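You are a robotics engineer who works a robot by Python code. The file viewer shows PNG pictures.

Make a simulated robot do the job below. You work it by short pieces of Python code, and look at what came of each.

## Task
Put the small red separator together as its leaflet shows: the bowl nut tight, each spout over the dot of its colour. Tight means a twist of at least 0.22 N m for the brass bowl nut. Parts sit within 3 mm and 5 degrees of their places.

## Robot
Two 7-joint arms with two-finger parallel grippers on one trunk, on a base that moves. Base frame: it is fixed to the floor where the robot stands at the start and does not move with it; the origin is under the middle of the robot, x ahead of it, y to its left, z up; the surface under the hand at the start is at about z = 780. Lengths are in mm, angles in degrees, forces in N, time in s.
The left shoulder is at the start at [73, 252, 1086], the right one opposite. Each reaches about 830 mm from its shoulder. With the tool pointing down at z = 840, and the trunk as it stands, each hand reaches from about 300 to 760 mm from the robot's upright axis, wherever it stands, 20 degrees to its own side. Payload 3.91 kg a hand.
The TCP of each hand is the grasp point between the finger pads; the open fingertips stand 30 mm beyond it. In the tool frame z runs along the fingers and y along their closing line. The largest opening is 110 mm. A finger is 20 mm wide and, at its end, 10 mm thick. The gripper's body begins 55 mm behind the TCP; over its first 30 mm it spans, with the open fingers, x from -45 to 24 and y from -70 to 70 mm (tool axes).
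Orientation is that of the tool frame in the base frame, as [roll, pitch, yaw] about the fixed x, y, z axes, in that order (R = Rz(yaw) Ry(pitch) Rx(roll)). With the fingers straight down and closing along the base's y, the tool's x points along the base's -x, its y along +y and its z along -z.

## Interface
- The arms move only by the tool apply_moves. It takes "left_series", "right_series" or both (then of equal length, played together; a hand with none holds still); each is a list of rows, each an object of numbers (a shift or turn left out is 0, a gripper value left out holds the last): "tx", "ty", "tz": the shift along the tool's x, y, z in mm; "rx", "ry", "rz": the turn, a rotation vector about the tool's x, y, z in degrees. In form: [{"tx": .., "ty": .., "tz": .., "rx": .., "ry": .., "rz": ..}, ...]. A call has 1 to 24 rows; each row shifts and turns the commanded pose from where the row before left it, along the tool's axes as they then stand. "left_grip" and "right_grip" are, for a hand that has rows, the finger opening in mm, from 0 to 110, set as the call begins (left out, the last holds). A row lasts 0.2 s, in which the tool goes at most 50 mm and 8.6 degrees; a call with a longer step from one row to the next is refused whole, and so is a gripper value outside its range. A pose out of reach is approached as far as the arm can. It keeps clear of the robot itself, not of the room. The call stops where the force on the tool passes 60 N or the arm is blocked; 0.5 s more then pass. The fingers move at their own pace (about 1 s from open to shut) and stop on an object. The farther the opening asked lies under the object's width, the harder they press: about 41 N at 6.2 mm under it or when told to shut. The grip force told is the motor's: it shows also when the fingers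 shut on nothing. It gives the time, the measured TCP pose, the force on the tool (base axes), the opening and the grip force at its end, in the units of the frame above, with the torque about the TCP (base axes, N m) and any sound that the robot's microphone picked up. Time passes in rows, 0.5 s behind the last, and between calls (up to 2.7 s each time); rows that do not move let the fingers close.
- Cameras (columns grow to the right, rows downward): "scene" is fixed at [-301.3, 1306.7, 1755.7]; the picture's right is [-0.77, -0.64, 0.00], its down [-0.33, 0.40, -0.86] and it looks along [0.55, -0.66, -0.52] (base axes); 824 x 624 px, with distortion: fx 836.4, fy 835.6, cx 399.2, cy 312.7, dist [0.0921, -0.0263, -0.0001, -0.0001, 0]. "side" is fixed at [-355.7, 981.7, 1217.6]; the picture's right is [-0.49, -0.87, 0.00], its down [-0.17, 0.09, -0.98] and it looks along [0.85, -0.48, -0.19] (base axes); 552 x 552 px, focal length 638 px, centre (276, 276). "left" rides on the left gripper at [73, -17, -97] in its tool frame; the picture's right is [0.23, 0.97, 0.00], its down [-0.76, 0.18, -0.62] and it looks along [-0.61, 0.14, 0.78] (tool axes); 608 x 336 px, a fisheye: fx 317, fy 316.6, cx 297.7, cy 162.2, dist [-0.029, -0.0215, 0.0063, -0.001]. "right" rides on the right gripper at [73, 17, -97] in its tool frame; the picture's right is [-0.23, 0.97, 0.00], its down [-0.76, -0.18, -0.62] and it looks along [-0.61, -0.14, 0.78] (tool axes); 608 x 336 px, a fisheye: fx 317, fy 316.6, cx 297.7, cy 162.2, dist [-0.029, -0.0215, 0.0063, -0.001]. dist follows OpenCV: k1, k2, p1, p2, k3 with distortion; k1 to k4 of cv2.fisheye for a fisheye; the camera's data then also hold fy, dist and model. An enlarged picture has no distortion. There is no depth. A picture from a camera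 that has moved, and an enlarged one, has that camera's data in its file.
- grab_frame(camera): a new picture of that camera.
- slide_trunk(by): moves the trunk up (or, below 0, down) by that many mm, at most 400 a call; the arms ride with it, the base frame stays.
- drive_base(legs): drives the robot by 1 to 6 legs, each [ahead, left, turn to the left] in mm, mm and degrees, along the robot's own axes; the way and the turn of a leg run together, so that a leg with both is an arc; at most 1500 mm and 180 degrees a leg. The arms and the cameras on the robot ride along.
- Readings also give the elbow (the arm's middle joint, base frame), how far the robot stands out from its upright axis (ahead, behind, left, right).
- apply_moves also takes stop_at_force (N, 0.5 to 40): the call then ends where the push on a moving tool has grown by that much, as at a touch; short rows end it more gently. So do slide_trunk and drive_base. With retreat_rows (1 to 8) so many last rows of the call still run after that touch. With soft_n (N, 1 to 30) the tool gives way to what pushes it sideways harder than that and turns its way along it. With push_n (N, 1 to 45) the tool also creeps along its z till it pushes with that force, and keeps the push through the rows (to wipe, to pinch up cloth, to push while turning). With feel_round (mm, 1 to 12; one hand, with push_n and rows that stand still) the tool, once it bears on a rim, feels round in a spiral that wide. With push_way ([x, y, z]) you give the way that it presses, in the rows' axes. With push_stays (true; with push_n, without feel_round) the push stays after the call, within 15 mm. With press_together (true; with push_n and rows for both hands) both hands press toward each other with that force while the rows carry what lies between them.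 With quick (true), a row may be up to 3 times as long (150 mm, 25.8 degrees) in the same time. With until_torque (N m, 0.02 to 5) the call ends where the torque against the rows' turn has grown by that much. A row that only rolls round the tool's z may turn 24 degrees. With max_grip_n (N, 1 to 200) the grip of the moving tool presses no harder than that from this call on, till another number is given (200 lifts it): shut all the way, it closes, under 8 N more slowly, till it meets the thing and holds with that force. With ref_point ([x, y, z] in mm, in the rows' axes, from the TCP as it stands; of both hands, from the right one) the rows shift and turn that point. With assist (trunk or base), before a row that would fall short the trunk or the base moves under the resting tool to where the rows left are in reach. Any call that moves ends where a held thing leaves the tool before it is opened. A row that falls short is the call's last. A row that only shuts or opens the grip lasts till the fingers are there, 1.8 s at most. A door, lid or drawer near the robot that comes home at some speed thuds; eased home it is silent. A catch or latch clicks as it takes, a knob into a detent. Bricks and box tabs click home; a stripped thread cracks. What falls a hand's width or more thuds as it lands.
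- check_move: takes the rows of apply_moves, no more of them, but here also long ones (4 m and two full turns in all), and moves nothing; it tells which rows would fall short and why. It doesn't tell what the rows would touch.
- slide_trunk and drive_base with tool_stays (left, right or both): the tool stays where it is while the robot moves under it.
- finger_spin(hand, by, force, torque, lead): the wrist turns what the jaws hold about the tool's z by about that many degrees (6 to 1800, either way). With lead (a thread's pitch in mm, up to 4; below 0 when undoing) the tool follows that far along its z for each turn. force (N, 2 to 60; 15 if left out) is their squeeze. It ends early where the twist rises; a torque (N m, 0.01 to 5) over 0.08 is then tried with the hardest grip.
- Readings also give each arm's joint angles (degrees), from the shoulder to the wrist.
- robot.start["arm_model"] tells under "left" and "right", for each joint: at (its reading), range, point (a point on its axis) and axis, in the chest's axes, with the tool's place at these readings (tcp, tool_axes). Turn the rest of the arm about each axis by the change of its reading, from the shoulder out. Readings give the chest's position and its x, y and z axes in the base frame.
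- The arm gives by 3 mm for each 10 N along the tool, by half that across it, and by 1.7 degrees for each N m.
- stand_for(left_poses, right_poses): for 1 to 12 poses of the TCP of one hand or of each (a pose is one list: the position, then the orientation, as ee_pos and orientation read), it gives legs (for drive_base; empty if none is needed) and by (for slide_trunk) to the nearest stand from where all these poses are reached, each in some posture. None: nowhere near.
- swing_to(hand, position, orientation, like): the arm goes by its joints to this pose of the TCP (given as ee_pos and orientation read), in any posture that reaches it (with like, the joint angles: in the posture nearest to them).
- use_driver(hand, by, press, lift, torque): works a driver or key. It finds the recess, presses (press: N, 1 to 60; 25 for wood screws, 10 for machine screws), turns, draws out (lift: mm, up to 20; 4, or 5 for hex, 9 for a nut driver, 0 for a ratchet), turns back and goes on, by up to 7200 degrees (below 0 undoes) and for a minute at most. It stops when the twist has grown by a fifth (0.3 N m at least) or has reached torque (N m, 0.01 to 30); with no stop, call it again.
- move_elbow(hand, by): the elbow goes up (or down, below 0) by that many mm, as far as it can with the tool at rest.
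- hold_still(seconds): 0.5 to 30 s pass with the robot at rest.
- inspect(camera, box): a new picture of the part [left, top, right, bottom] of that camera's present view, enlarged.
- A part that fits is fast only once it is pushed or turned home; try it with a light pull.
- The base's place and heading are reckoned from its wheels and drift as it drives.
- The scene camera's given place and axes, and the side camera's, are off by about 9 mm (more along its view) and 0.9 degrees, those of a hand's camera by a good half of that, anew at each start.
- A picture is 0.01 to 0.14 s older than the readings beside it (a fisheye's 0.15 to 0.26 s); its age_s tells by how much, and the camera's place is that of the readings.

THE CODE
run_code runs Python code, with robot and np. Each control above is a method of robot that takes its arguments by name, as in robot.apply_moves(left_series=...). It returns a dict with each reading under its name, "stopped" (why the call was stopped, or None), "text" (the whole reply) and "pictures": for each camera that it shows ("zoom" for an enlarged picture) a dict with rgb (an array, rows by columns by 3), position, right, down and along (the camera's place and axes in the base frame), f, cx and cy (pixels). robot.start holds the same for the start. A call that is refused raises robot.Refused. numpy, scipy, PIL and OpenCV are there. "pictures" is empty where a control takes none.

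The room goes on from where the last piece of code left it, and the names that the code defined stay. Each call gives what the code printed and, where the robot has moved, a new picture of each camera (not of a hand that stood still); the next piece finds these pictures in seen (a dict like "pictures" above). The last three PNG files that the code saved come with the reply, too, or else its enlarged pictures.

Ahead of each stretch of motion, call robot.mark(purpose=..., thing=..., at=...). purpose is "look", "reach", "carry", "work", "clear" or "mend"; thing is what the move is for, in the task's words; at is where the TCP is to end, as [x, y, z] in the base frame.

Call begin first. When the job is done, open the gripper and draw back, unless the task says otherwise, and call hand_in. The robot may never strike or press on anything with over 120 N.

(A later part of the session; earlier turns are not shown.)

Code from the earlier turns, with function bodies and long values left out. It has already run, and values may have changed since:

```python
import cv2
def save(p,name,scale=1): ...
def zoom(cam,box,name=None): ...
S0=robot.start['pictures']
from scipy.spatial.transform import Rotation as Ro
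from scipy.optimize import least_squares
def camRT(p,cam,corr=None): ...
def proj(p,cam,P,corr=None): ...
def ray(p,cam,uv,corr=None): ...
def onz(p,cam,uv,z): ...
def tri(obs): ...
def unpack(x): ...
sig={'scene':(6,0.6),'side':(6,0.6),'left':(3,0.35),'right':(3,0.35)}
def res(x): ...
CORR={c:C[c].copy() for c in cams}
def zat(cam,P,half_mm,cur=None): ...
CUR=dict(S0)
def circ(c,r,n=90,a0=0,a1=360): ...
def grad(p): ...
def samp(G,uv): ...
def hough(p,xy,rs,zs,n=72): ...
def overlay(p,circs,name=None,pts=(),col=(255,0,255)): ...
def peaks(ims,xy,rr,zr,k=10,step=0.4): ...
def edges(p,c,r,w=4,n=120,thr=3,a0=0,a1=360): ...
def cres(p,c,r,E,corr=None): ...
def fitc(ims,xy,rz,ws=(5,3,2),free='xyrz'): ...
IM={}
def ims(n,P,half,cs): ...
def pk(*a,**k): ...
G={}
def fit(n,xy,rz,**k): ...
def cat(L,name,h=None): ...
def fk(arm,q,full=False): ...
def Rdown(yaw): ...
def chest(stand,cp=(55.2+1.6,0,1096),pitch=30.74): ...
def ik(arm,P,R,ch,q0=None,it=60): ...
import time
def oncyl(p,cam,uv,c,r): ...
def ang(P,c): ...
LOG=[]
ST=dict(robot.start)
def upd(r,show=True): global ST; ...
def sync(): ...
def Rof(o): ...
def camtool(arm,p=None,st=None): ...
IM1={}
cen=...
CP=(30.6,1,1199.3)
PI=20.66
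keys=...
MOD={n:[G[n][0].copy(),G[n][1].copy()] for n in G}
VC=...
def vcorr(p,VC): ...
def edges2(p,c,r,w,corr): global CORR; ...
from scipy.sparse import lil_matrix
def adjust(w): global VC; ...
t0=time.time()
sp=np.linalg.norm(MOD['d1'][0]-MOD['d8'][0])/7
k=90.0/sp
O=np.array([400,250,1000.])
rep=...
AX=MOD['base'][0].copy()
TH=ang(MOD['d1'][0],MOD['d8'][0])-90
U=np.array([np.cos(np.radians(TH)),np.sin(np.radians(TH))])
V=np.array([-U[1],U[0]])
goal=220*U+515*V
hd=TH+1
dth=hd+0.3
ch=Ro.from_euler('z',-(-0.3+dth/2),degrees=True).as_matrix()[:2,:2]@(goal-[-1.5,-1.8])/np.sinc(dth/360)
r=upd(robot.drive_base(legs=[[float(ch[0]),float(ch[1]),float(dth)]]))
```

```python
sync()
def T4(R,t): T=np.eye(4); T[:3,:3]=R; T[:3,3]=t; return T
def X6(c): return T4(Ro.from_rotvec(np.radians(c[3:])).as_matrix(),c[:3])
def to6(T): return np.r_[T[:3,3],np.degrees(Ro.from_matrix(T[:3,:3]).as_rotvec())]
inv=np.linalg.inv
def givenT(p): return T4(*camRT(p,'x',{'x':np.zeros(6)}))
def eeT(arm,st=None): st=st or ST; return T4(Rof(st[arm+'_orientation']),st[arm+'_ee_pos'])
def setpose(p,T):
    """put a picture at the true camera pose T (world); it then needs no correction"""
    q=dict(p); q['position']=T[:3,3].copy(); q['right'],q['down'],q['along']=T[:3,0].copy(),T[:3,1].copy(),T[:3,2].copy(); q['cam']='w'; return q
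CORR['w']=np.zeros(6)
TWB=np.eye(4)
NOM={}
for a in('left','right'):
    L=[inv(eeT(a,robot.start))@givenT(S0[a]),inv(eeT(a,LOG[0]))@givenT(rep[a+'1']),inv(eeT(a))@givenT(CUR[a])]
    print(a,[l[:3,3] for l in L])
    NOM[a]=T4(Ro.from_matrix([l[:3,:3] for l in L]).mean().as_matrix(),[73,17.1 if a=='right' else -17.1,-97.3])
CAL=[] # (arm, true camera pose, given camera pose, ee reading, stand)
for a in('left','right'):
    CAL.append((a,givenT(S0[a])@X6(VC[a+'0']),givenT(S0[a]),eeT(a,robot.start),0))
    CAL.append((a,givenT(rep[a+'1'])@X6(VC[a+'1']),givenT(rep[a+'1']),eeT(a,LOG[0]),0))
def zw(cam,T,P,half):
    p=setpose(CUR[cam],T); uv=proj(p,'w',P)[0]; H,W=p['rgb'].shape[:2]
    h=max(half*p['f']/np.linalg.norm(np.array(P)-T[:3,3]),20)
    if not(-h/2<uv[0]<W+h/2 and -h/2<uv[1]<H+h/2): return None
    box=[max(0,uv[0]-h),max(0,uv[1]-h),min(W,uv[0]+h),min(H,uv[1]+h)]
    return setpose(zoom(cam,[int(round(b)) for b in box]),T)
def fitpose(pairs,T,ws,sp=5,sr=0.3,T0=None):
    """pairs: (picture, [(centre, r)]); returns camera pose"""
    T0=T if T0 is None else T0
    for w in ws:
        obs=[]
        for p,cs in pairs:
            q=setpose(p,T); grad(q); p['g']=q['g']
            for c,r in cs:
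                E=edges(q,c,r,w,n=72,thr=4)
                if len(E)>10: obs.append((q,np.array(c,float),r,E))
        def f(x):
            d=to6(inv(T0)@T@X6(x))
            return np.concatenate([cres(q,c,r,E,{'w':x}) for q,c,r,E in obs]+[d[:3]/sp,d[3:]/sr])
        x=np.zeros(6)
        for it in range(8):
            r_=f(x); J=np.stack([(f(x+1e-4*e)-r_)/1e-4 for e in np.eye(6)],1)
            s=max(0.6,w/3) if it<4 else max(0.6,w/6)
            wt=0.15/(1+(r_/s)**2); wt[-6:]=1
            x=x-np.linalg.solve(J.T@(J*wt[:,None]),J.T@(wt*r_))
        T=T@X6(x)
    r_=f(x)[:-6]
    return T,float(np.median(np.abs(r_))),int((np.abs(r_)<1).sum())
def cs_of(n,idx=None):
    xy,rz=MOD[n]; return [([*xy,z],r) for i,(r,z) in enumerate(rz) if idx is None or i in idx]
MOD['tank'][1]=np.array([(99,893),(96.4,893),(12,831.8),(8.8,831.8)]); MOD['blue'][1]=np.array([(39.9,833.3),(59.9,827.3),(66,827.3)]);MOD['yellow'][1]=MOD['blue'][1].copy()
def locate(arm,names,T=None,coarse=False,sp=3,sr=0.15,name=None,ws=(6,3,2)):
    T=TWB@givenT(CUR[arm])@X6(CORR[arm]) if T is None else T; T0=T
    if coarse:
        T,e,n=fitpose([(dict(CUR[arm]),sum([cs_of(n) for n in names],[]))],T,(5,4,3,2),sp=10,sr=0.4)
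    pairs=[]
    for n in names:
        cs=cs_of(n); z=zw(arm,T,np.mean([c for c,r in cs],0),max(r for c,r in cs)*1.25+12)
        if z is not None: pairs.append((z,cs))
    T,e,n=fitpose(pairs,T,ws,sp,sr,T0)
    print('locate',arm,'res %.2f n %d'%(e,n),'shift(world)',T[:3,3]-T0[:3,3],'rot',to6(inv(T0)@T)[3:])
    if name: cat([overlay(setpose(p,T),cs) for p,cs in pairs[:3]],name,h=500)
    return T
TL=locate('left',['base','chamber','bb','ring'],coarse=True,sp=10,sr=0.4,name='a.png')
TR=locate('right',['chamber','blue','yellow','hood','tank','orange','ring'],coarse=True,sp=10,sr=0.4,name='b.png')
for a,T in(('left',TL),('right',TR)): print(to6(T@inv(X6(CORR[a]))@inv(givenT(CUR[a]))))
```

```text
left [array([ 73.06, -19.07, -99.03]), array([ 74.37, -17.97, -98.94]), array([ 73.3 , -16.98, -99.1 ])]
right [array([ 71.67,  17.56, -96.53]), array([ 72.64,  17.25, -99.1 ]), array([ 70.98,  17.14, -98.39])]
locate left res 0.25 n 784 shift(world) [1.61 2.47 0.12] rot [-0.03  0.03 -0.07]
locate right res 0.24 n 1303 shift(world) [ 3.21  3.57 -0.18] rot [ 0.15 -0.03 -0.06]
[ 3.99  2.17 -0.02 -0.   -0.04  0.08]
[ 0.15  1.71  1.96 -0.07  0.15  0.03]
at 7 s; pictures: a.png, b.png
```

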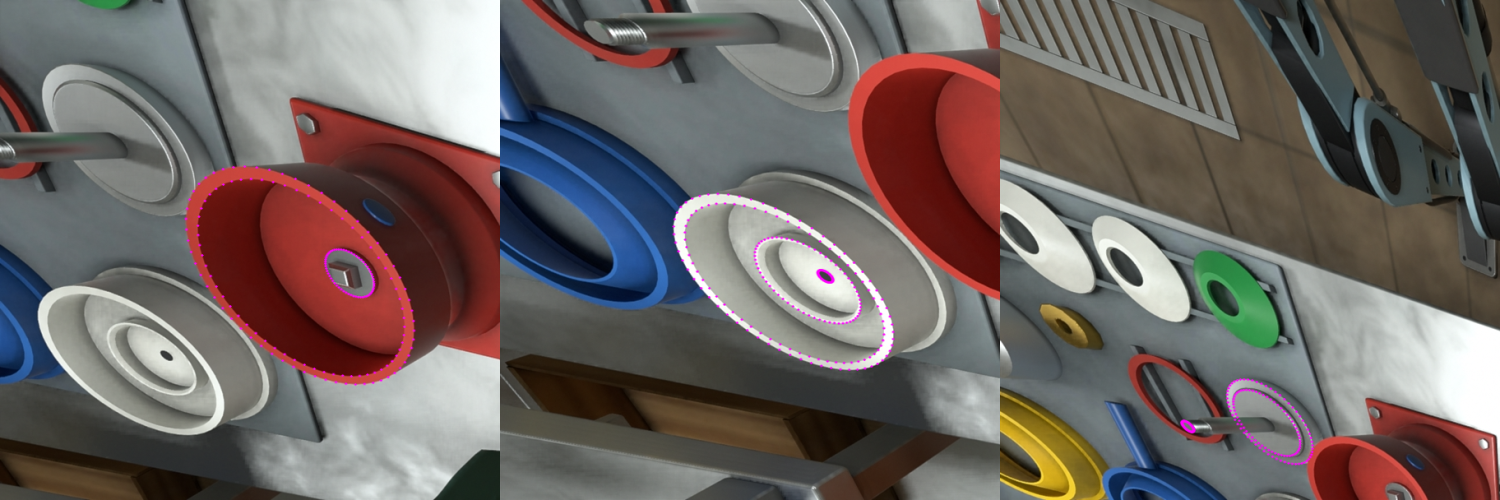

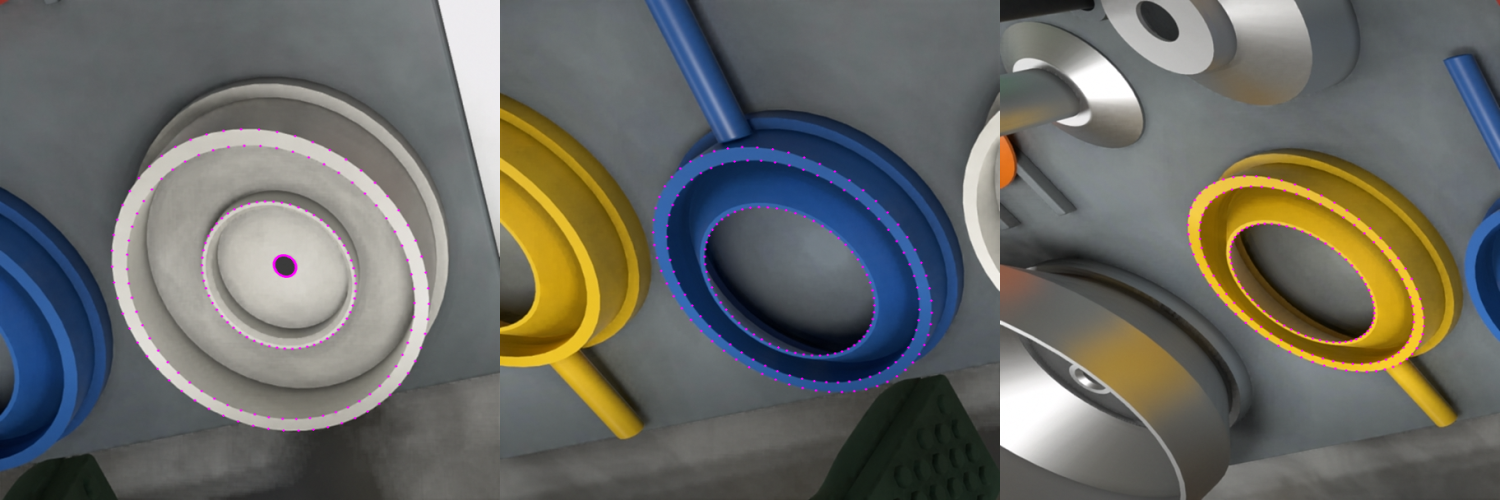

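```python
TWB=T4(np.eye(3),[2.4,3.0,0])
CAL.append(('left',TL,givenT(CUR['left']),eeT('left'),1)); CAL.append(('right',TR,givenT(CUR['right']),eeT('right'),1))
NOM['right'][:3,3]=[72,17.3,-98.2]
XR=NOM['right']@X6(CORR['right']); print(XR)
def fingerlines(w):
    L=[]
    for s in(1,-1):
        y0=s*w/2; y1=s*(w/2+10)
        for x in(-10,10):
            L+=[((x,y0,30),(x,y0,-40)),((x,y1,30),(x,y1,0)),((x,y0,30),(x,y1,30))]
        L+=[((-10,y0,30),(10,y0,30)),((-10,y1,30),(10,y1,30))]
    return L
def drawlines(p,T,L,im=None,col=(255,0,255)):
    im=p['rgb'].copy() if im is None else im
    for a,b in L:
        P=np.linspace(a,b,25)@T[:3,:3].T+T[:3,3]
        for u in proj(p,p['cam'],P):
            if np.all(np.abs(u)<5000): cv2.circle(im,(int(round(u[0]*16)),int(round(u[1]*16))),12,col,-1,cv2.LINE_AA,4)
    return im
def bright(p,g=0.6): q=dict(p); q['rgb']=(255*(p['rgb']/255.)**g).astype(np.uint8); q.pop('g',None); return q
fa=bright(zw('right',XR,[0,55,18],24)); fb=bright(zw('right',XR,[0,-55,18],24))
cat([drawlines(fb,np.eye(4),fingerlines(110)),drawlines(fa,np.eye(4),fingerlines(110))],'a.png')
TOOL=TR@inv(XR); print(to6(TOOL)[:3],ST['right_ee_pos'])
fs=bright(zat('scene',TOOL[:3,3]+[0,0,-5],55)); save(drawlines(fs,TOOL,fingerlines(110)),'b.png',1.5)
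```

```text
[[ -0.23  -0.76  -0.61  69.78]
 [  0.97  -0.18  -0.15  16.87]
 [  0.    -0.63   0.78 -95.46]
 [  0.     0.     0.     1.  ]]
[ 538.18  729.   1200.23] [534.2, 725.3, 1200.4]
at 7 s; pictures: a.png, b.png
```

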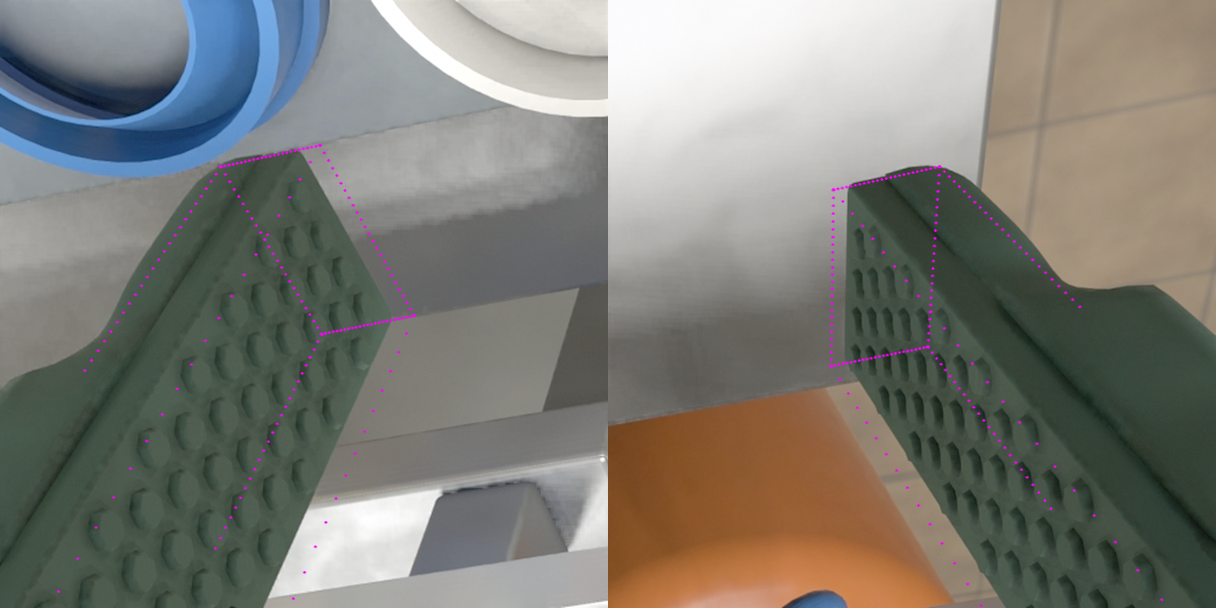

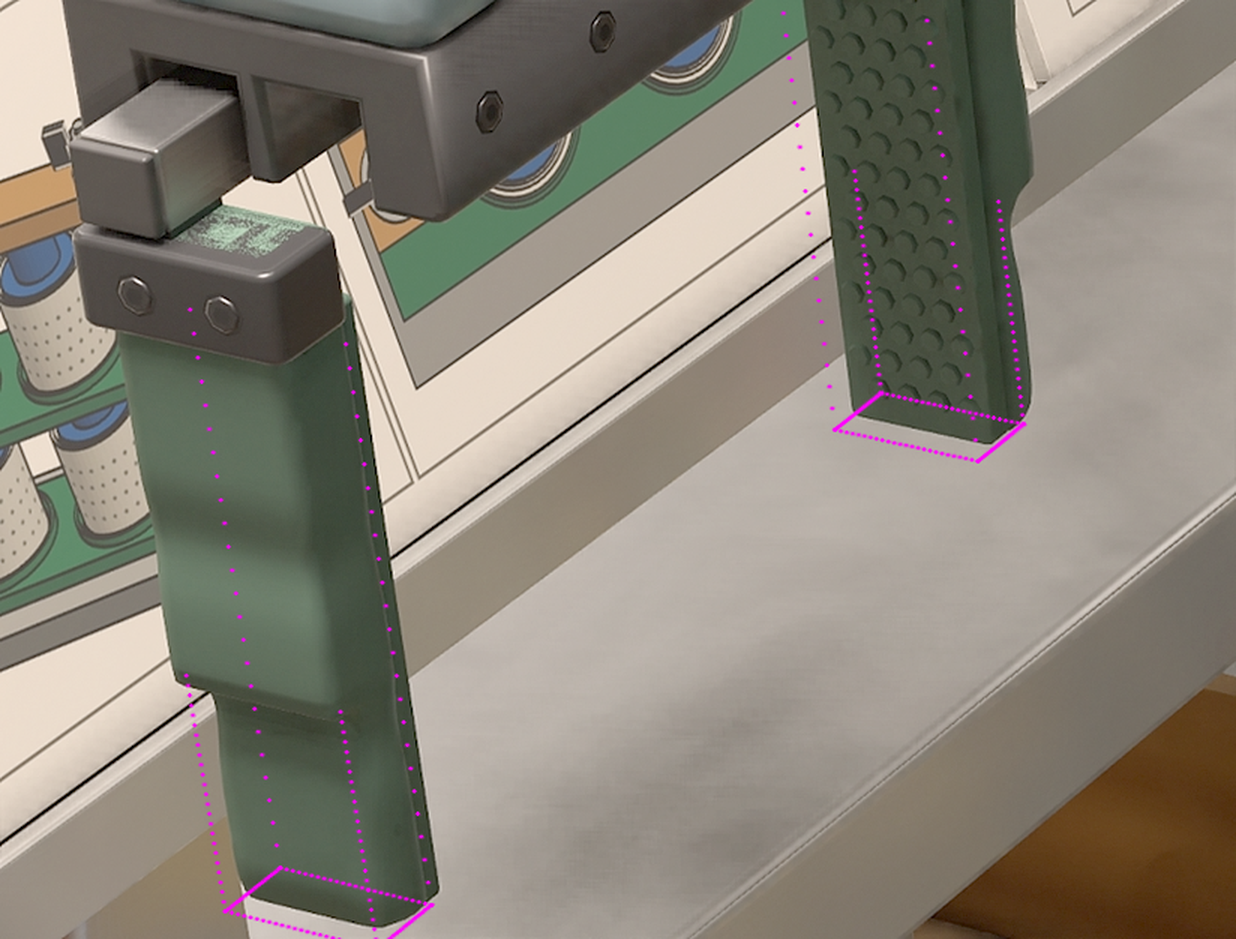

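```python
FO=[(fb,(10,-55,30),(301,152)),(fb,(-10,-55,30),(391,319)),(fa,(10,55,30),(240,187)),(fa,(-10,55,30),(237,360))]
def f(x):
    X=XR.copy(); X[:3,3]=x[:3]
    return np.concatenate([proj(setpose(p,X),'w',np.array(P)*[x[3]/10,1,1])[0]-uv for p,P,uv in FO])
s=least_squares(f,np.r_[XR[:3,3],10]); print(s.x,s.fun)
X=XR.copy(); X[:3,3]=s.x[:3]; T=TR@inv(X); print(T[:3,3],np.array(ST['right_ee_pos']))
for P,uv in [((-10,-55,30),(856,414)),((10,-55,30),(986,443)),((10,55,30),(438,893))]:
    print(proj(fs,'scene',T[:3,:3]@P+T[:3,3])[0]*1.5-uv)
save(drawlines(fs,T,fingerlines(110)),'b.png',1.5)
fa2=setpose(fa,X);fb2=setpose(fb,X)
cat([drawlines(fb2,np.eye(4),fingerlines(110)),drawlines(fa2,np.eye(4),fingerlines(110))],'a.png')
```

```text
[ 67.54  16.66 -91.45   9.45] [-1.78 -0.36  1.49 -1.7   0.51  1.3  -0.08  0.84]
[ 535.99  728.54 1204.25] [ 534.2  725.3 1200.4]
[-10.53 -10.28]
[ 2.88 -7.68]
[  3.98 -14.92]
at 7 s; pictures: b.png, a.png
```

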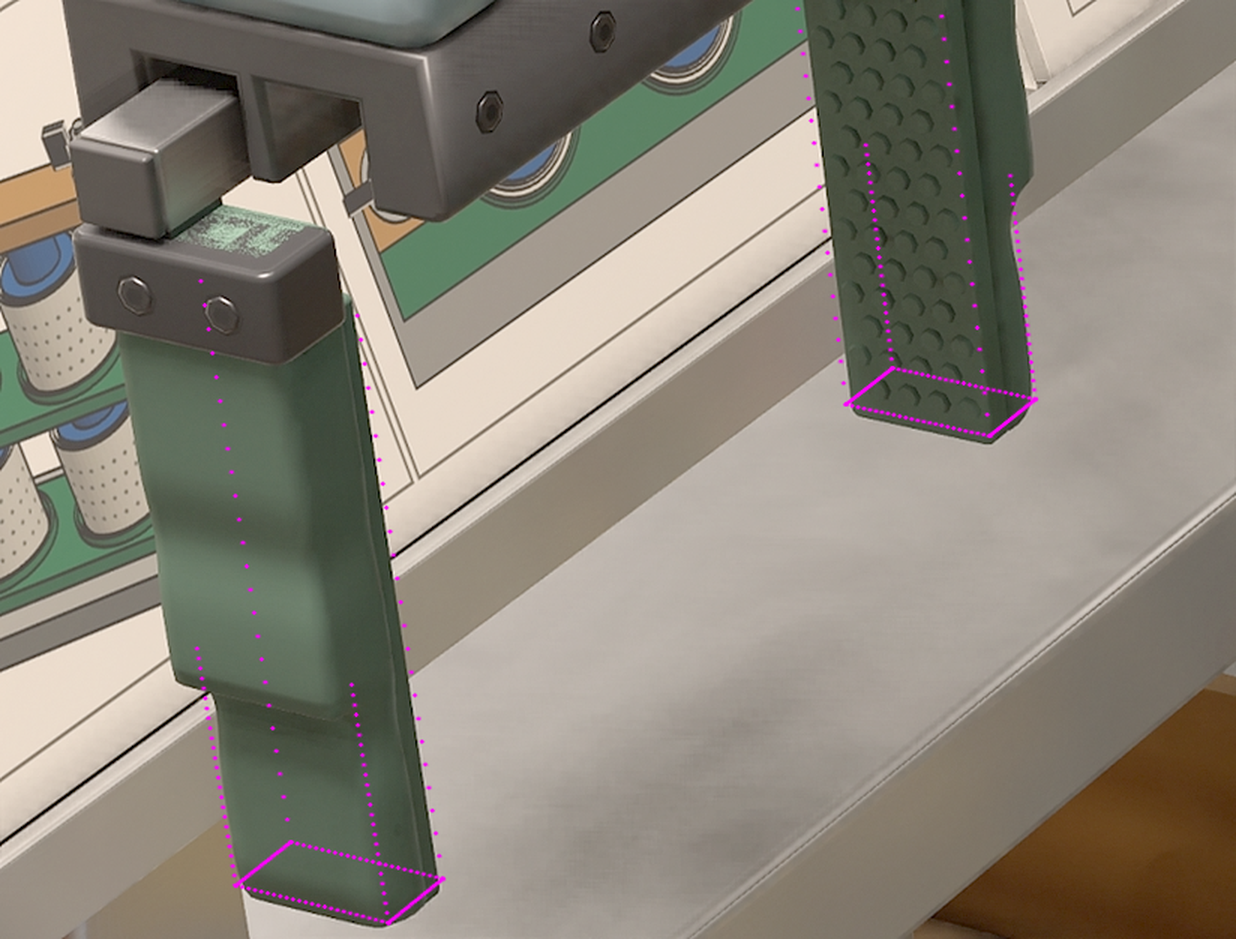

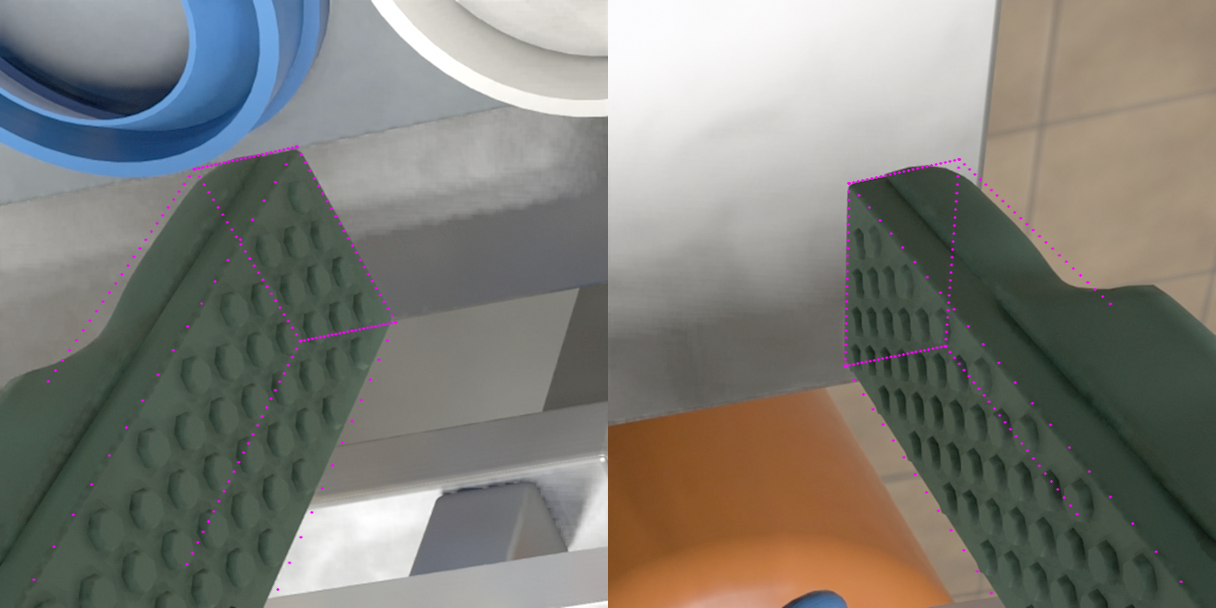

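```python
SO=[((-10,-55,30),(856,414)),((10,-55,30),(986,443)),((10,55,30),(438,893))]
def f(x):
    X=XR.copy(); X[:3,3]=x[:3]; T=TR@inv(X); k=[x[3]/10,x[4]/55,1]
    a=[proj(setpose(p,X),'w',np.array(P)*k)[0]-uv for p,P,uv in FO]
    b=[(proj(fs,'scene',T[:3,:3]@(np.array(P)*k)+T[:3,3])[0]*1.5-uv)/2 for P,uv in SO]
    return np.concatenate(a+b)
s=least_squares(f,np.r_[XR[:3,3],10,55]); print(s.x,s.fun)
XR[:3,3]=s.x[:3]; CORR['right']=to6(inv(NOM['right'])@XR); print(CORR['right'])
for a,Tc,Tg,Te,stn in CAL:
    if a=='right':
        T=Tc@inv(XR); print(stn,T[:3,3]-Te[:3,3],T[:3,3]-(Tg@inv(NOM['right']))[:3,3],np.degrees(Ro.from_matrix(T[:3,:3]@Te[:3,:3].T).as_rotvec()))
TOOL=TR@inv(XR)
TWB=T4(np.eye(3),(TOOL[:3,3]*2-eeT('right')[:3,3]-(givenT(CUR['right'])@inv(NOM['right']))[:3,3])/2); print(TWB[:3,3])
def yawof(T): return float(np.degrees(np.arctan2(-T[0,1],T[1,1])))
print(yawof(TOOL),TOOL[:3,2])
def P4(x,y,z,yaw): return np.array([x,y,z,yaw],float)
def path(wps,v=44,w=8.2,blend=40,ease=True):
    """wps: [x,y,z,yaw] waypoints after the present pose; returns evenly timed poses with rounded corners"""
    y0=yawof(TOOL); y0+=360*round((YAW-y0)/360)
    W=[np.r_[TOOL[:3,3],y0]]+[np.array(q,float) for q in wps]
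    bl=list(blend) if np.ndim(blend) else [blend]*len(W)
    pts=[W[0]]
    for i in range(1,len(W)-1):
        a,b,c=W[i-1],W[i],W[i+1]; la=np.linalg.norm((b-a)[:3]); lc=np.linalg.norm((c-b)[:3]); B=bl[i-1]
        pa=b+(a-b)*min(B/max(la,1e-6),0.5 if i>1 else 0.95); pc=b+(c-b)*min(B/max(lc,1e-6),0.5 if i<len(W)-2 else 0.95)
        for t in np.linspace(0,1,15): pts.append((1-t)**2*pa+2*t*(1-t)*b+t*t*pc)
    pts.append(W[-1]); pts=np.array(pts); d=np.diff(pts,axis=0)
    s=np.r_[0,np.cumsum(np.maximum(np.linalg.norm(d[:,:3],axis=1)/v,np.abs(d[:,3])/w)+1e-9)]
    L=s[-1]; n=1
    while True:
        prof=np.ones(n)
        if ease:
            for j,q in enumerate((0.4,0.75)): 
                if j<n: prof[j]=min(prof[j],q)
            for j,q in enumerate((0.25,0.55,0.85)):
                if j<n: prof[n-1-j]=min(prof[n-1-j],q)
        if prof.sum()>=L: break
        n+=1
    ss=np.cumsum(prof)/prof.sum()*L
    return np.stack([np.interp(ss,s,pts[:,k]) for k in range(4)],1)
RW=np.eye(3)
def rows_of(Q,T=None):
    T=TOOL if T is None else T; rows=[]; 
    E=T[:3,:3]@Rdown(yawof(T)).T; ev=Ro.from_matrix(E).as_rotvec()
    for i,q in enumerate(Q):
        k=max(0,1-(i+1)/min(len(Q),4)) if LEVEL else 1
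        Tn=T4(Ro.from_rotvec(ev*k).as_matrix()@Rdown(q[3]),q[:3]); d=to6(inv(T)@Tn)
        rows.append(dict(zip(['tx','ty','tz','rx','ry','rz'],[round(float(x),3) for x in d]))); T=Tn
    return rows,T
LEVEL=True; YAW=yawof(TOOL)
def reading():
    A=TWB@eeT('right'); B=TWB@givenT(CUR['right'])@inv(NOM['right']); return A,B
def play(Q,grip=None,**kw):
    global TOOL,YAW
    for i in range(0,len(Q),24):
        rows,T=rows_of(Q[i:i+24]); a=dict(right_series=rows,**kw)
        if grip is not None: a['right_grip']=grip
        r=upd(robot.apply_moves(**a),False); TOOL=T; YAW=Q[i:i+24][-1][3]
        A=TWB@eeT('right')
        print('t %.1f'%r['t'],'stop:',r['stopped'],'| at',A[:3,3],'yaw %.1f'%yawof(A),'| off plan',A[:3,3]-T[:3,3],'| F',r['right_wrist_force'],'M',r['right_moment'],'grip',r['right_grip_width'],r['right_grip_force'])
        extra=[l for l in r['text'].split('\n') if not any(l.startswith(k) for k in('t:','left_','right_','trunk','robot x','stands','chest'))]
        if extra: print('   ',extra)
        if r['stopped'] or 'push_n' in kw or 'soft_n' in kw:
            TOOL=T4(T[:3,:3] if abs((yawof(A)-yawof(T)+180)%360-180)<0.5 else Rdown(yawof(A)),A[:3,3]); YAW+=(yawof(TOOL)-YAW+180)%360-180
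            if r['stopped']: break
    return r
def go(wps,grip=None,v=44,w=8.2,blend=40,ease=True,**kw): return play(path(wps,v,w,blend,ease),grip,**kw)
def chk(wps,**k):
    Q=path(wps,**k); Q=Q[np.unique(np.linspace(0,len(Q)-1,min(24,len(Q))).round().astype(int))]
    print(robot.check_move(right_series=rows_of(Q)[0])['text'])
def mark(purpose,thing,P): robot.mark(purpose=purpose,thing=thing,at=[round(float(x),1) for x in (np.array(P[:3])-TWB[:3,3])])
B=MOD['bb'][0]
for yw in (TH-90,TH-45,TH):
    chk([[*B,980,yw],[*B,880,yw],[*B,1060,yw],[*AX,1060,yw],[*AX,985,yw],[*AX,985,yw+90]])
```

```text
[ 68.39  16.91 -93.12   9.56  55.74] [-2.2  -1.03  1.02 -2.46  0.05  0.7  -0.5   0.13 -3.66 -1.15 -0.19 -0.54 -3.2  -1.12]
[ 0.44 -0.34  6.22 -0.42 -0.19  0.02]
0 [-1.16  0.69  1.3 ] [-1.5   0.45  2.96] [ 0.06 -0.06 -0.11]
0 [-1.96 -0.63  2.62] [-1.28 -0.53  1.73] [ 0.07  0.03 -0.12]
1 [2.67 3.25 2.18] [1.64 3.03 1.98] [-0.2   0.14  0.25]
[2.16 3.14 2.08]
17.355019358455397 [-0. -0. -1.]
every row is in reach
every row is in reach
right hand would fall short: row 23, 24 (row 23: joint 7 at its end (1 is at the shoulder); short by 0.0 mm and 14.0 degrees; another posture of the arm reaches the last pose; with assist the robot looks for a place from which the rows are in reach)
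at 7 s; pictures: scene, side
```

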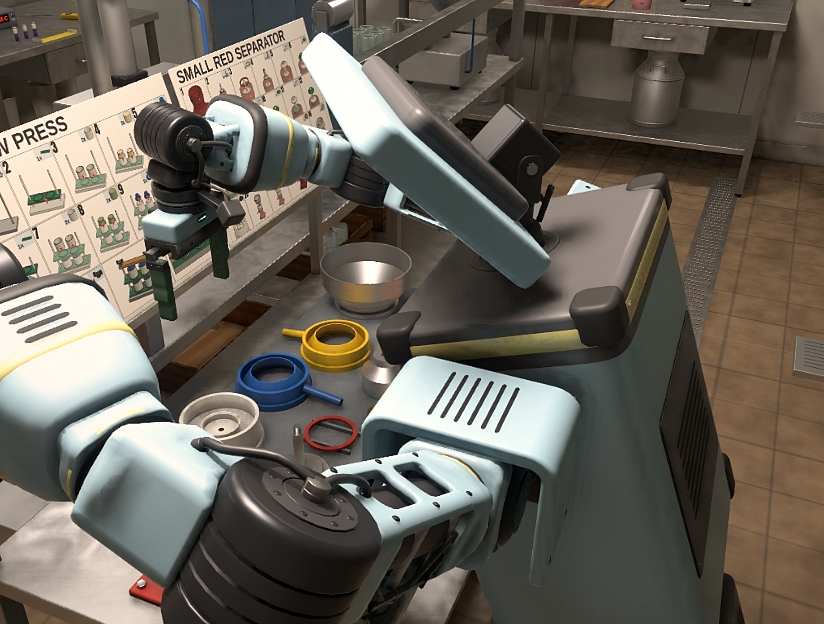

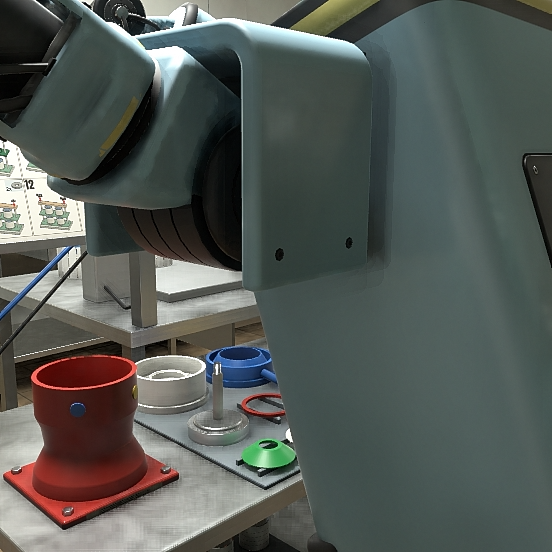

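```python
Y0=TH-90
mark('reach','bowl base',[*B,865])
r=go([[*B,985,Y0],[*B,950,Y0]],grip=40)
def fix(names,name=None,use=True,sp=2,sr=0.1,ws=(8,4,2),coarse=False):
    """locate the right hand camera; update the tool pose"""
    global TOOL
    T=locate('right',names,T=TOOL@XR,sp=sp,sr=sr,name=name,ws=ws,coarse=coarse)
    Tn=T@inv(XR); A,B_=reading()
    print('  tool',Tn[:3,3],'yaw %.2f'%yawof(Tn),'tilt',np.degrees(Tn[:2,2]),'| vs plan',Tn[:3,3]-TOOL[:3,3],'| vs readings',Tn[:3,3]-(A[:3,3]+B_[:3,3])/2,'read tilt',np.degrees(A[:2,2]))
    CAL.append(('right',T,givenT(CUR['right']),eeT('right'),1))
    if use: TOOL=Tn
    return Tn
Tn=fix(['bb','ring','d1','d2','d3','chamber','blue','hood','nut'],'a.png',use=False,coarse=True)
```

```text
t 10.3 stop: None | at [491.96 608.34 949.08] yaw -73.9 | off plan [-0.12  1.21 -0.92] | F [1.3, -1.4, -0.1] M [-0.03, -0.04, -0.02] grip 39.5 0.1
    ["right joints allow a turn about the tool's z of: [180.0, -160.0]"]
locate right res 0.24 n 869 shift(world) [ 0.37 -1.17 -0.55] rot [ 0.12 -0.05 -0.19]
  tool [492.34 606.15 949.31] yaw -73.75 tilt [-0.16  0.11] | vs plan [ 0.26 -0.98 -0.69] | vs readings [ -22.33  -62.35 -126.57] read tilt [0.04 0.22]
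at 10 s; pictures: scene, right, side, a.png
```

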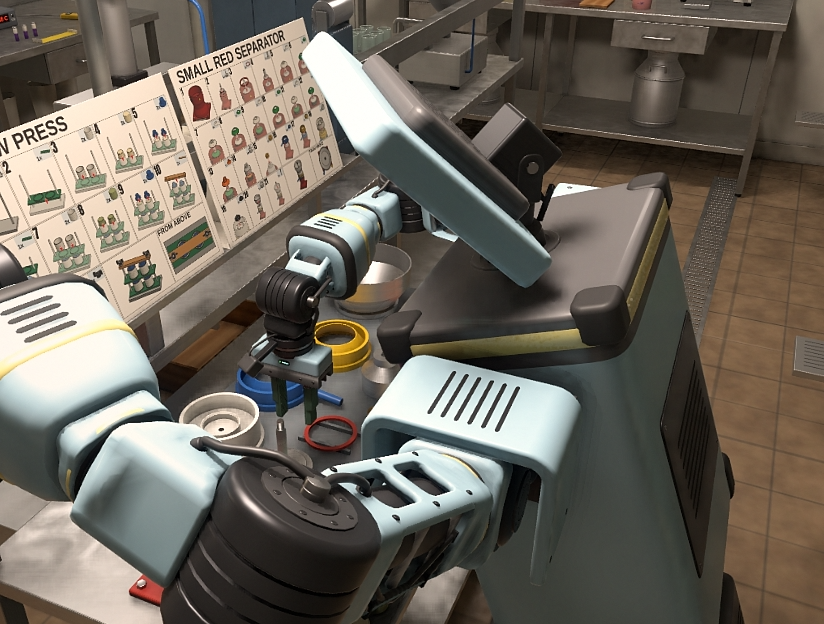

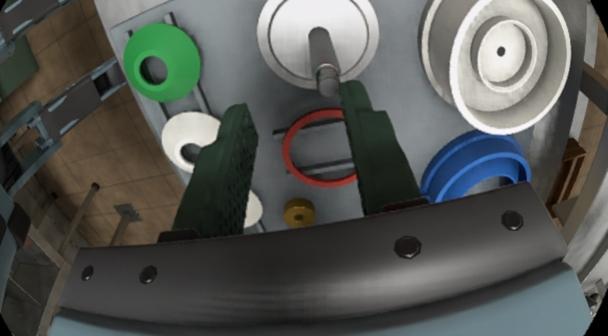

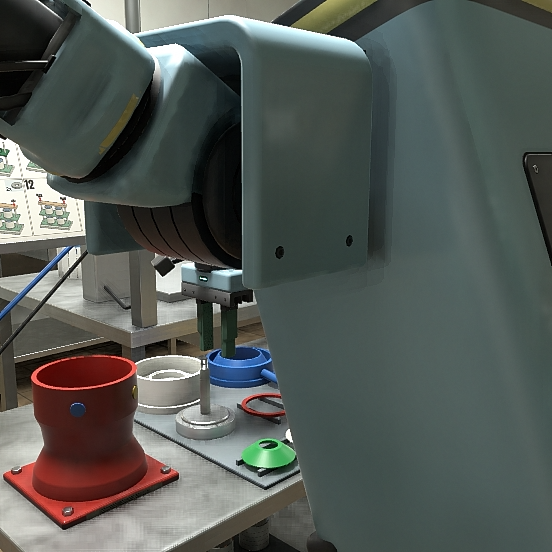

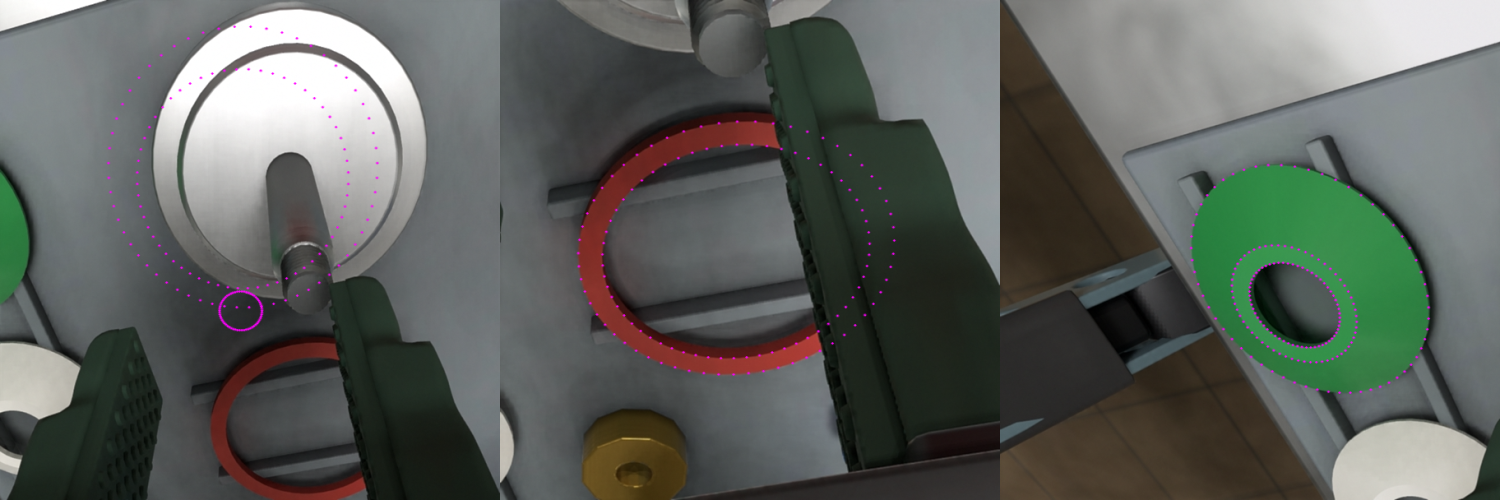

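```python
sync(); CAL.pop()
print(r['pictures'].keys()); print(r['text'])
def grab(cam):
    p=robot.grab_frame(camera=cam)['pictures'][cam]; p['cam']=cam; CUR[cam]=p; return p
_fix=fix
def fix(names,*a,**k): grab('right'); return _fix(names,*a,**k)
Tn=fix(['ring','d1','d2','chamber','blue','nut'])
grab('left'); TL2=locate('left',['base','chamber','ring'],T=TL,sp=2,sr=0.2); TL=TL2
TS=T4(*camRT(S0['side'],'side')); TC=T4(*camRT(S0['scene'],'scene'))
c0=[505,618,835]
vs=[zw('right',TOOL@XR,c0,75),zw('side',TS,c0,85),zw('left',TL,c0,80)]
cat([overlay(p,cs_of('bb')) for p in vs],'a.png',h=550)
```

```text
dict_keys([])
t: 10.3
left_ee_pos: [279.4, 1093.8, 1233.6]
left_orientation: [-180.0, 0.0, -162.8]
left_wrist_force: [0.0, 1.0, -0.1]
left_moment: [0.03, 0.01, 0.02]
left_grip_width: 110.2
left_grip_force: 0.0
left_joint angles: [20.8, 119.5, 17.6, 104.4, 123.4, -97.8, 21.4]
left_elbow: [-23.4, 1092.8, 1365.6]
right_ee_pos: [489.8, 605.2, 947.0]
right_orientation: [179.9, -0.2, 106.1]
right_wrist_force: [1.3, -1.4, -0.1]
right_moment: [-0.03, -0.04, -0.02]
right_grip_width: 39.5
right_grip_force: 0.1
right_joint angles: [109.0, 27.4, -98.2, 110.2, -94.2, 82.1, -5.8]
right_elbow: [516.9, 300.8, 1182.0]
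right joints allow a turn about the tool's z of: [180.0, -160.0]
trunk travel left (down, up): [-450.0, 64.0]
robot x, y, heading: [65.9, 557.3, 17.4]
stands out: [478.0, 280.0, 614.0, 442.0]
chest position: [89.9, 564.5, 1201.5]
chest axes: [[0.895, 0.2773, -0.3494], [-0.296, 0.9552, 0.0], [0.3338, 0.1034, 0.937]]
locate right res 0.26 n 855 shift(world) [ 0.35 -1.21 -0.52] rot [ 0.14 -0.04 -0.19]
  tool [492.32 606.14 949.31] yaw -73.75 tilt [-0.16  0.13] | vs plan [ 0.24 -0.99 -0.69] | vs readings [ 0.22 -2.11  0.13] read tilt [0.04 0.22]
locate left res 0.24 n 615 shift(world) [ 0.32 -0.34  0.15] rot [-0.    0.02  0.02]
at 10 s; pictures: a.png
```

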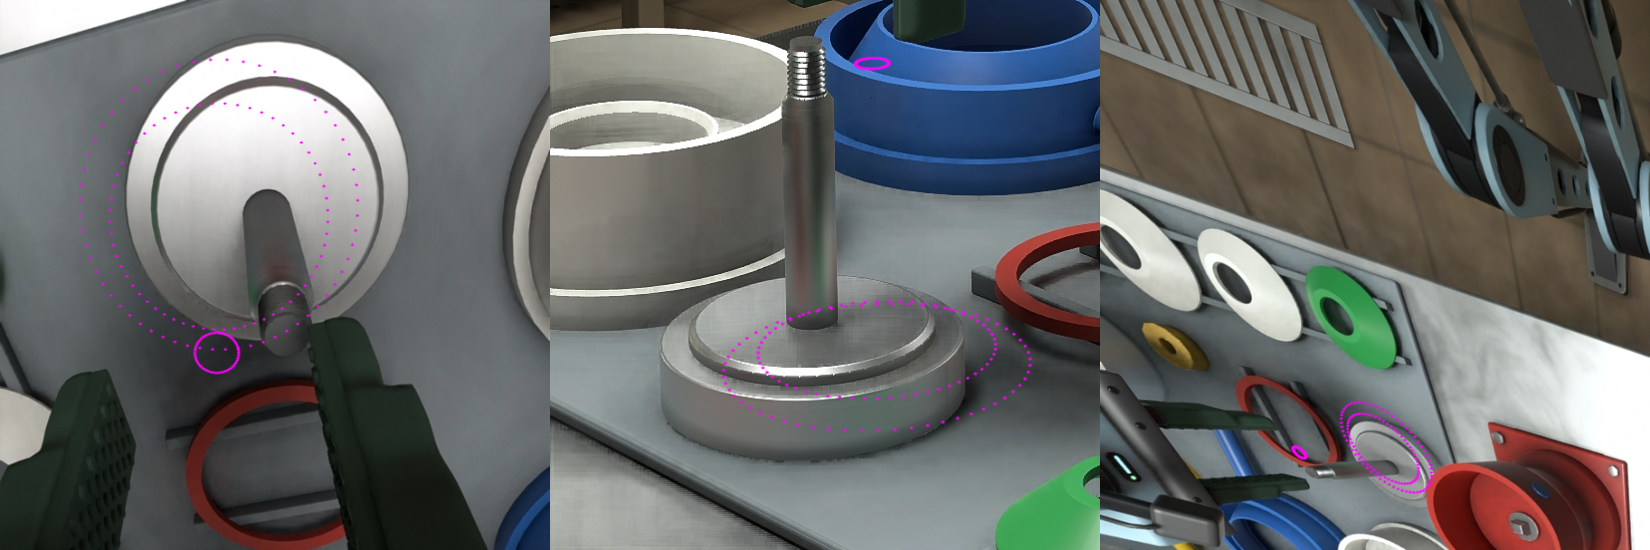

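```python
P,e=tri([(vs[0],'w',(284*608/550,335*608/550)),(vs[1],'w',((805-550)*552/550,42*552/550))]); print(P,e)
def refit(n,views,xy=None,free='',ws=(8,4,2),idx=None,dz=0):
    rz=MOD[n][1].copy(); rz[:,1]+=dz
    if idx is not None: rz=rz[list(idx)]
    out=fitc(views,MOD[n][0] if xy is None else xy,rz,ws=ws,free=free); print('fit',n,out[0],out[1].round(1).tolist(),'res %.2f'%out[2]); return out
for v in (vs[:1],vs[1:2],vs[2:],vs): o=refit('bb',v,P[:2])
o2=refit('bb',vs,o[0],free='z')
cat([overlay(p,[([*o[0],z],r) for r,z in o[1]]) for p in vs],'a.png',h=550)
tip=zw('right',TOOL@XR,[*o[0],900],12); save(bright(tip),'b.png')
```

```text
[506.75 618.74 910.12] [np.float64(3.5894607014152036), np.float64(3.5894607014153355)]
fit bb [505.73 618.78] [[46.3, 808.8], [35.8, 814.0], [4.9, 904.3]] res 0.53
fit bb [505.95 616.99] [[46.3, 808.8], [35.8, 814.0], [4.9, 904.3]] res 0.52
fit bb [509.17 613.12] [[46.3, 808.8], [35.8, 814.0], [4.9, 904.3]] res 0.44
fit bb [507.19 616.01] [[46.3, 808.8], [35.8, 814.0], [4.9, 904.3]] res 0.99
fit bb [507.63 614.78] [[46.3, 811.7], [35.8, 815.2], [4.9, 904.2]] res 0.56
at 10 s; pictures: a.png, b.png
```

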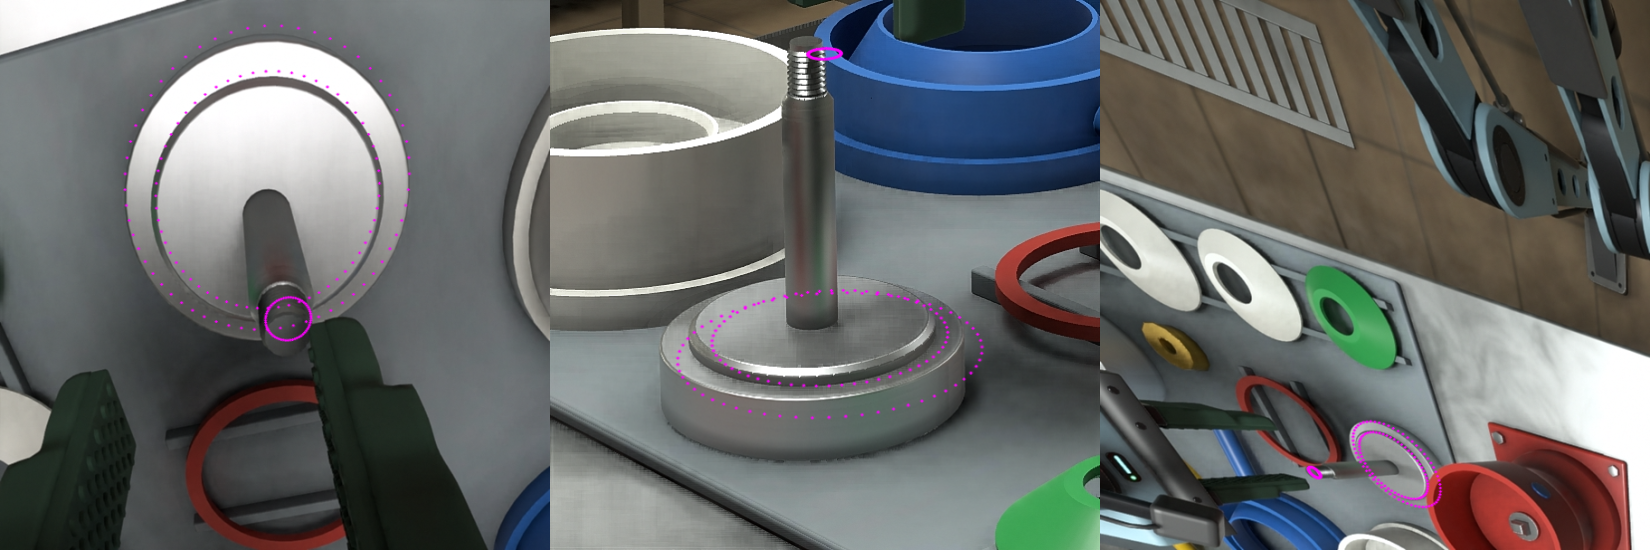

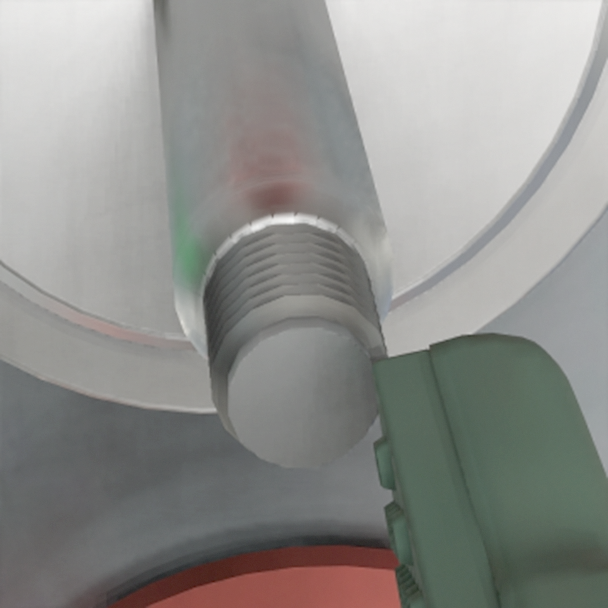

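```python
allc=sum([cs_of(n) for n in ['base','chamber','ring','d1','blue']],[])
sv=zw('side',TS,[505,618,835],170); lv=zw('left',TL,[505,618,835],130)
print({k:v for k,v in sv.items() if k not in('rgb','g')}); print({k:v for k,v in vs[1].items() if k not in('rgb','g')})
cat([overlay(sv,allc),overlay(lv,allc)],'a.png',h=800)
```

```text
{'position': array([-356.85,  982.19, 1218.61]), 'right': array([-0.49, -0.87,  0.  ]), 'down': array([-0.17,  0.09, -0.98]), 'along': array([ 0.86, -0.48, -0.19]), 'f': 1645.7, 'cx': 451.4, 'cy': -54.2, 'age_s': 0.08, 'cam': 'w'}
{'position': array([-356.85,  982.19, 1218.61]), 'right': array([-0.49, -0.87,  0.  ]), 'down': array([-0.17,  0.09, -0.98]), 'along': array([ 0.86, -0.48, -0.19]), 'f': 3260.8, 'cx': 623.6, 'cy': -378.2, 'age_s': 0.08, 'cam': 'w'}
at 10 s; pictures: a.png
```

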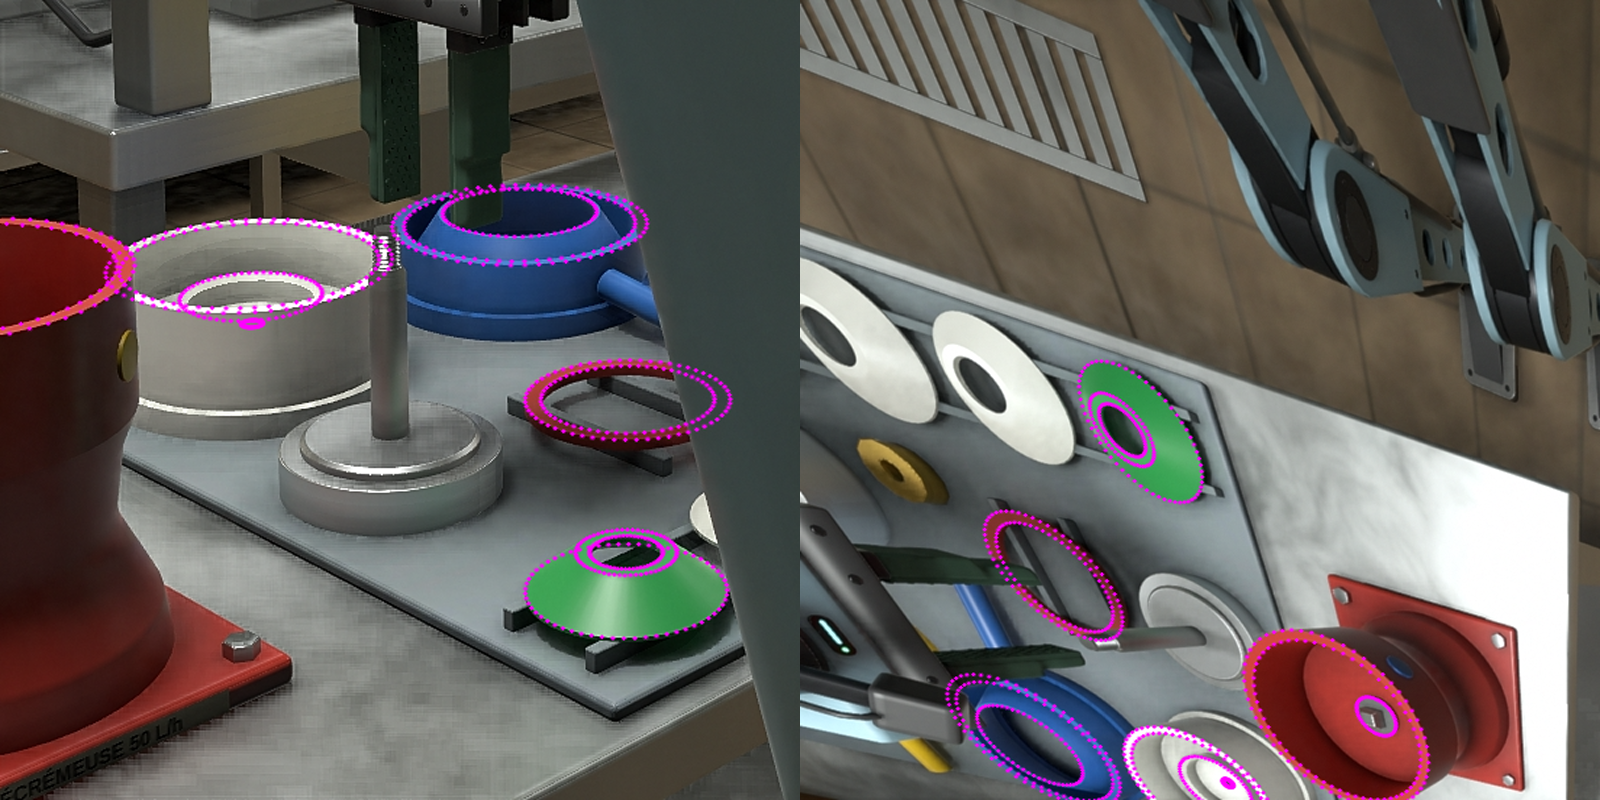

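```python
r=upd(robot.hold_still(seconds=1.0)); grab('right');grab('left')
Tn=fix(['ring','d1','d2','chamber','blue','nut'])
vs=[zw('right',TOOL@XR,c0,85),zw('side',TS,c0,85),zw('left',TL,c0,80)]
cat([overlay(p,[([*o[0],z],r) for r,z in o[1]]) for p in vs],'a.png',h=550)
```

```text
t 11.4 stopped None
locate right res 0.25 n 846 shift(world) [0.   0.09 0.09] rot [ 0.08  0.04 -0.05]
  tool [492.4  606.35 949.31] yaw -73.68 tilt [-0.17  0.21] | vs plan [ 0.08  0.22 -0.  ] | vs readings [ 0.39 -1.9   0.19] read tilt [-0. -0.]
at 11 s; pictures: scene, side, a.png
```

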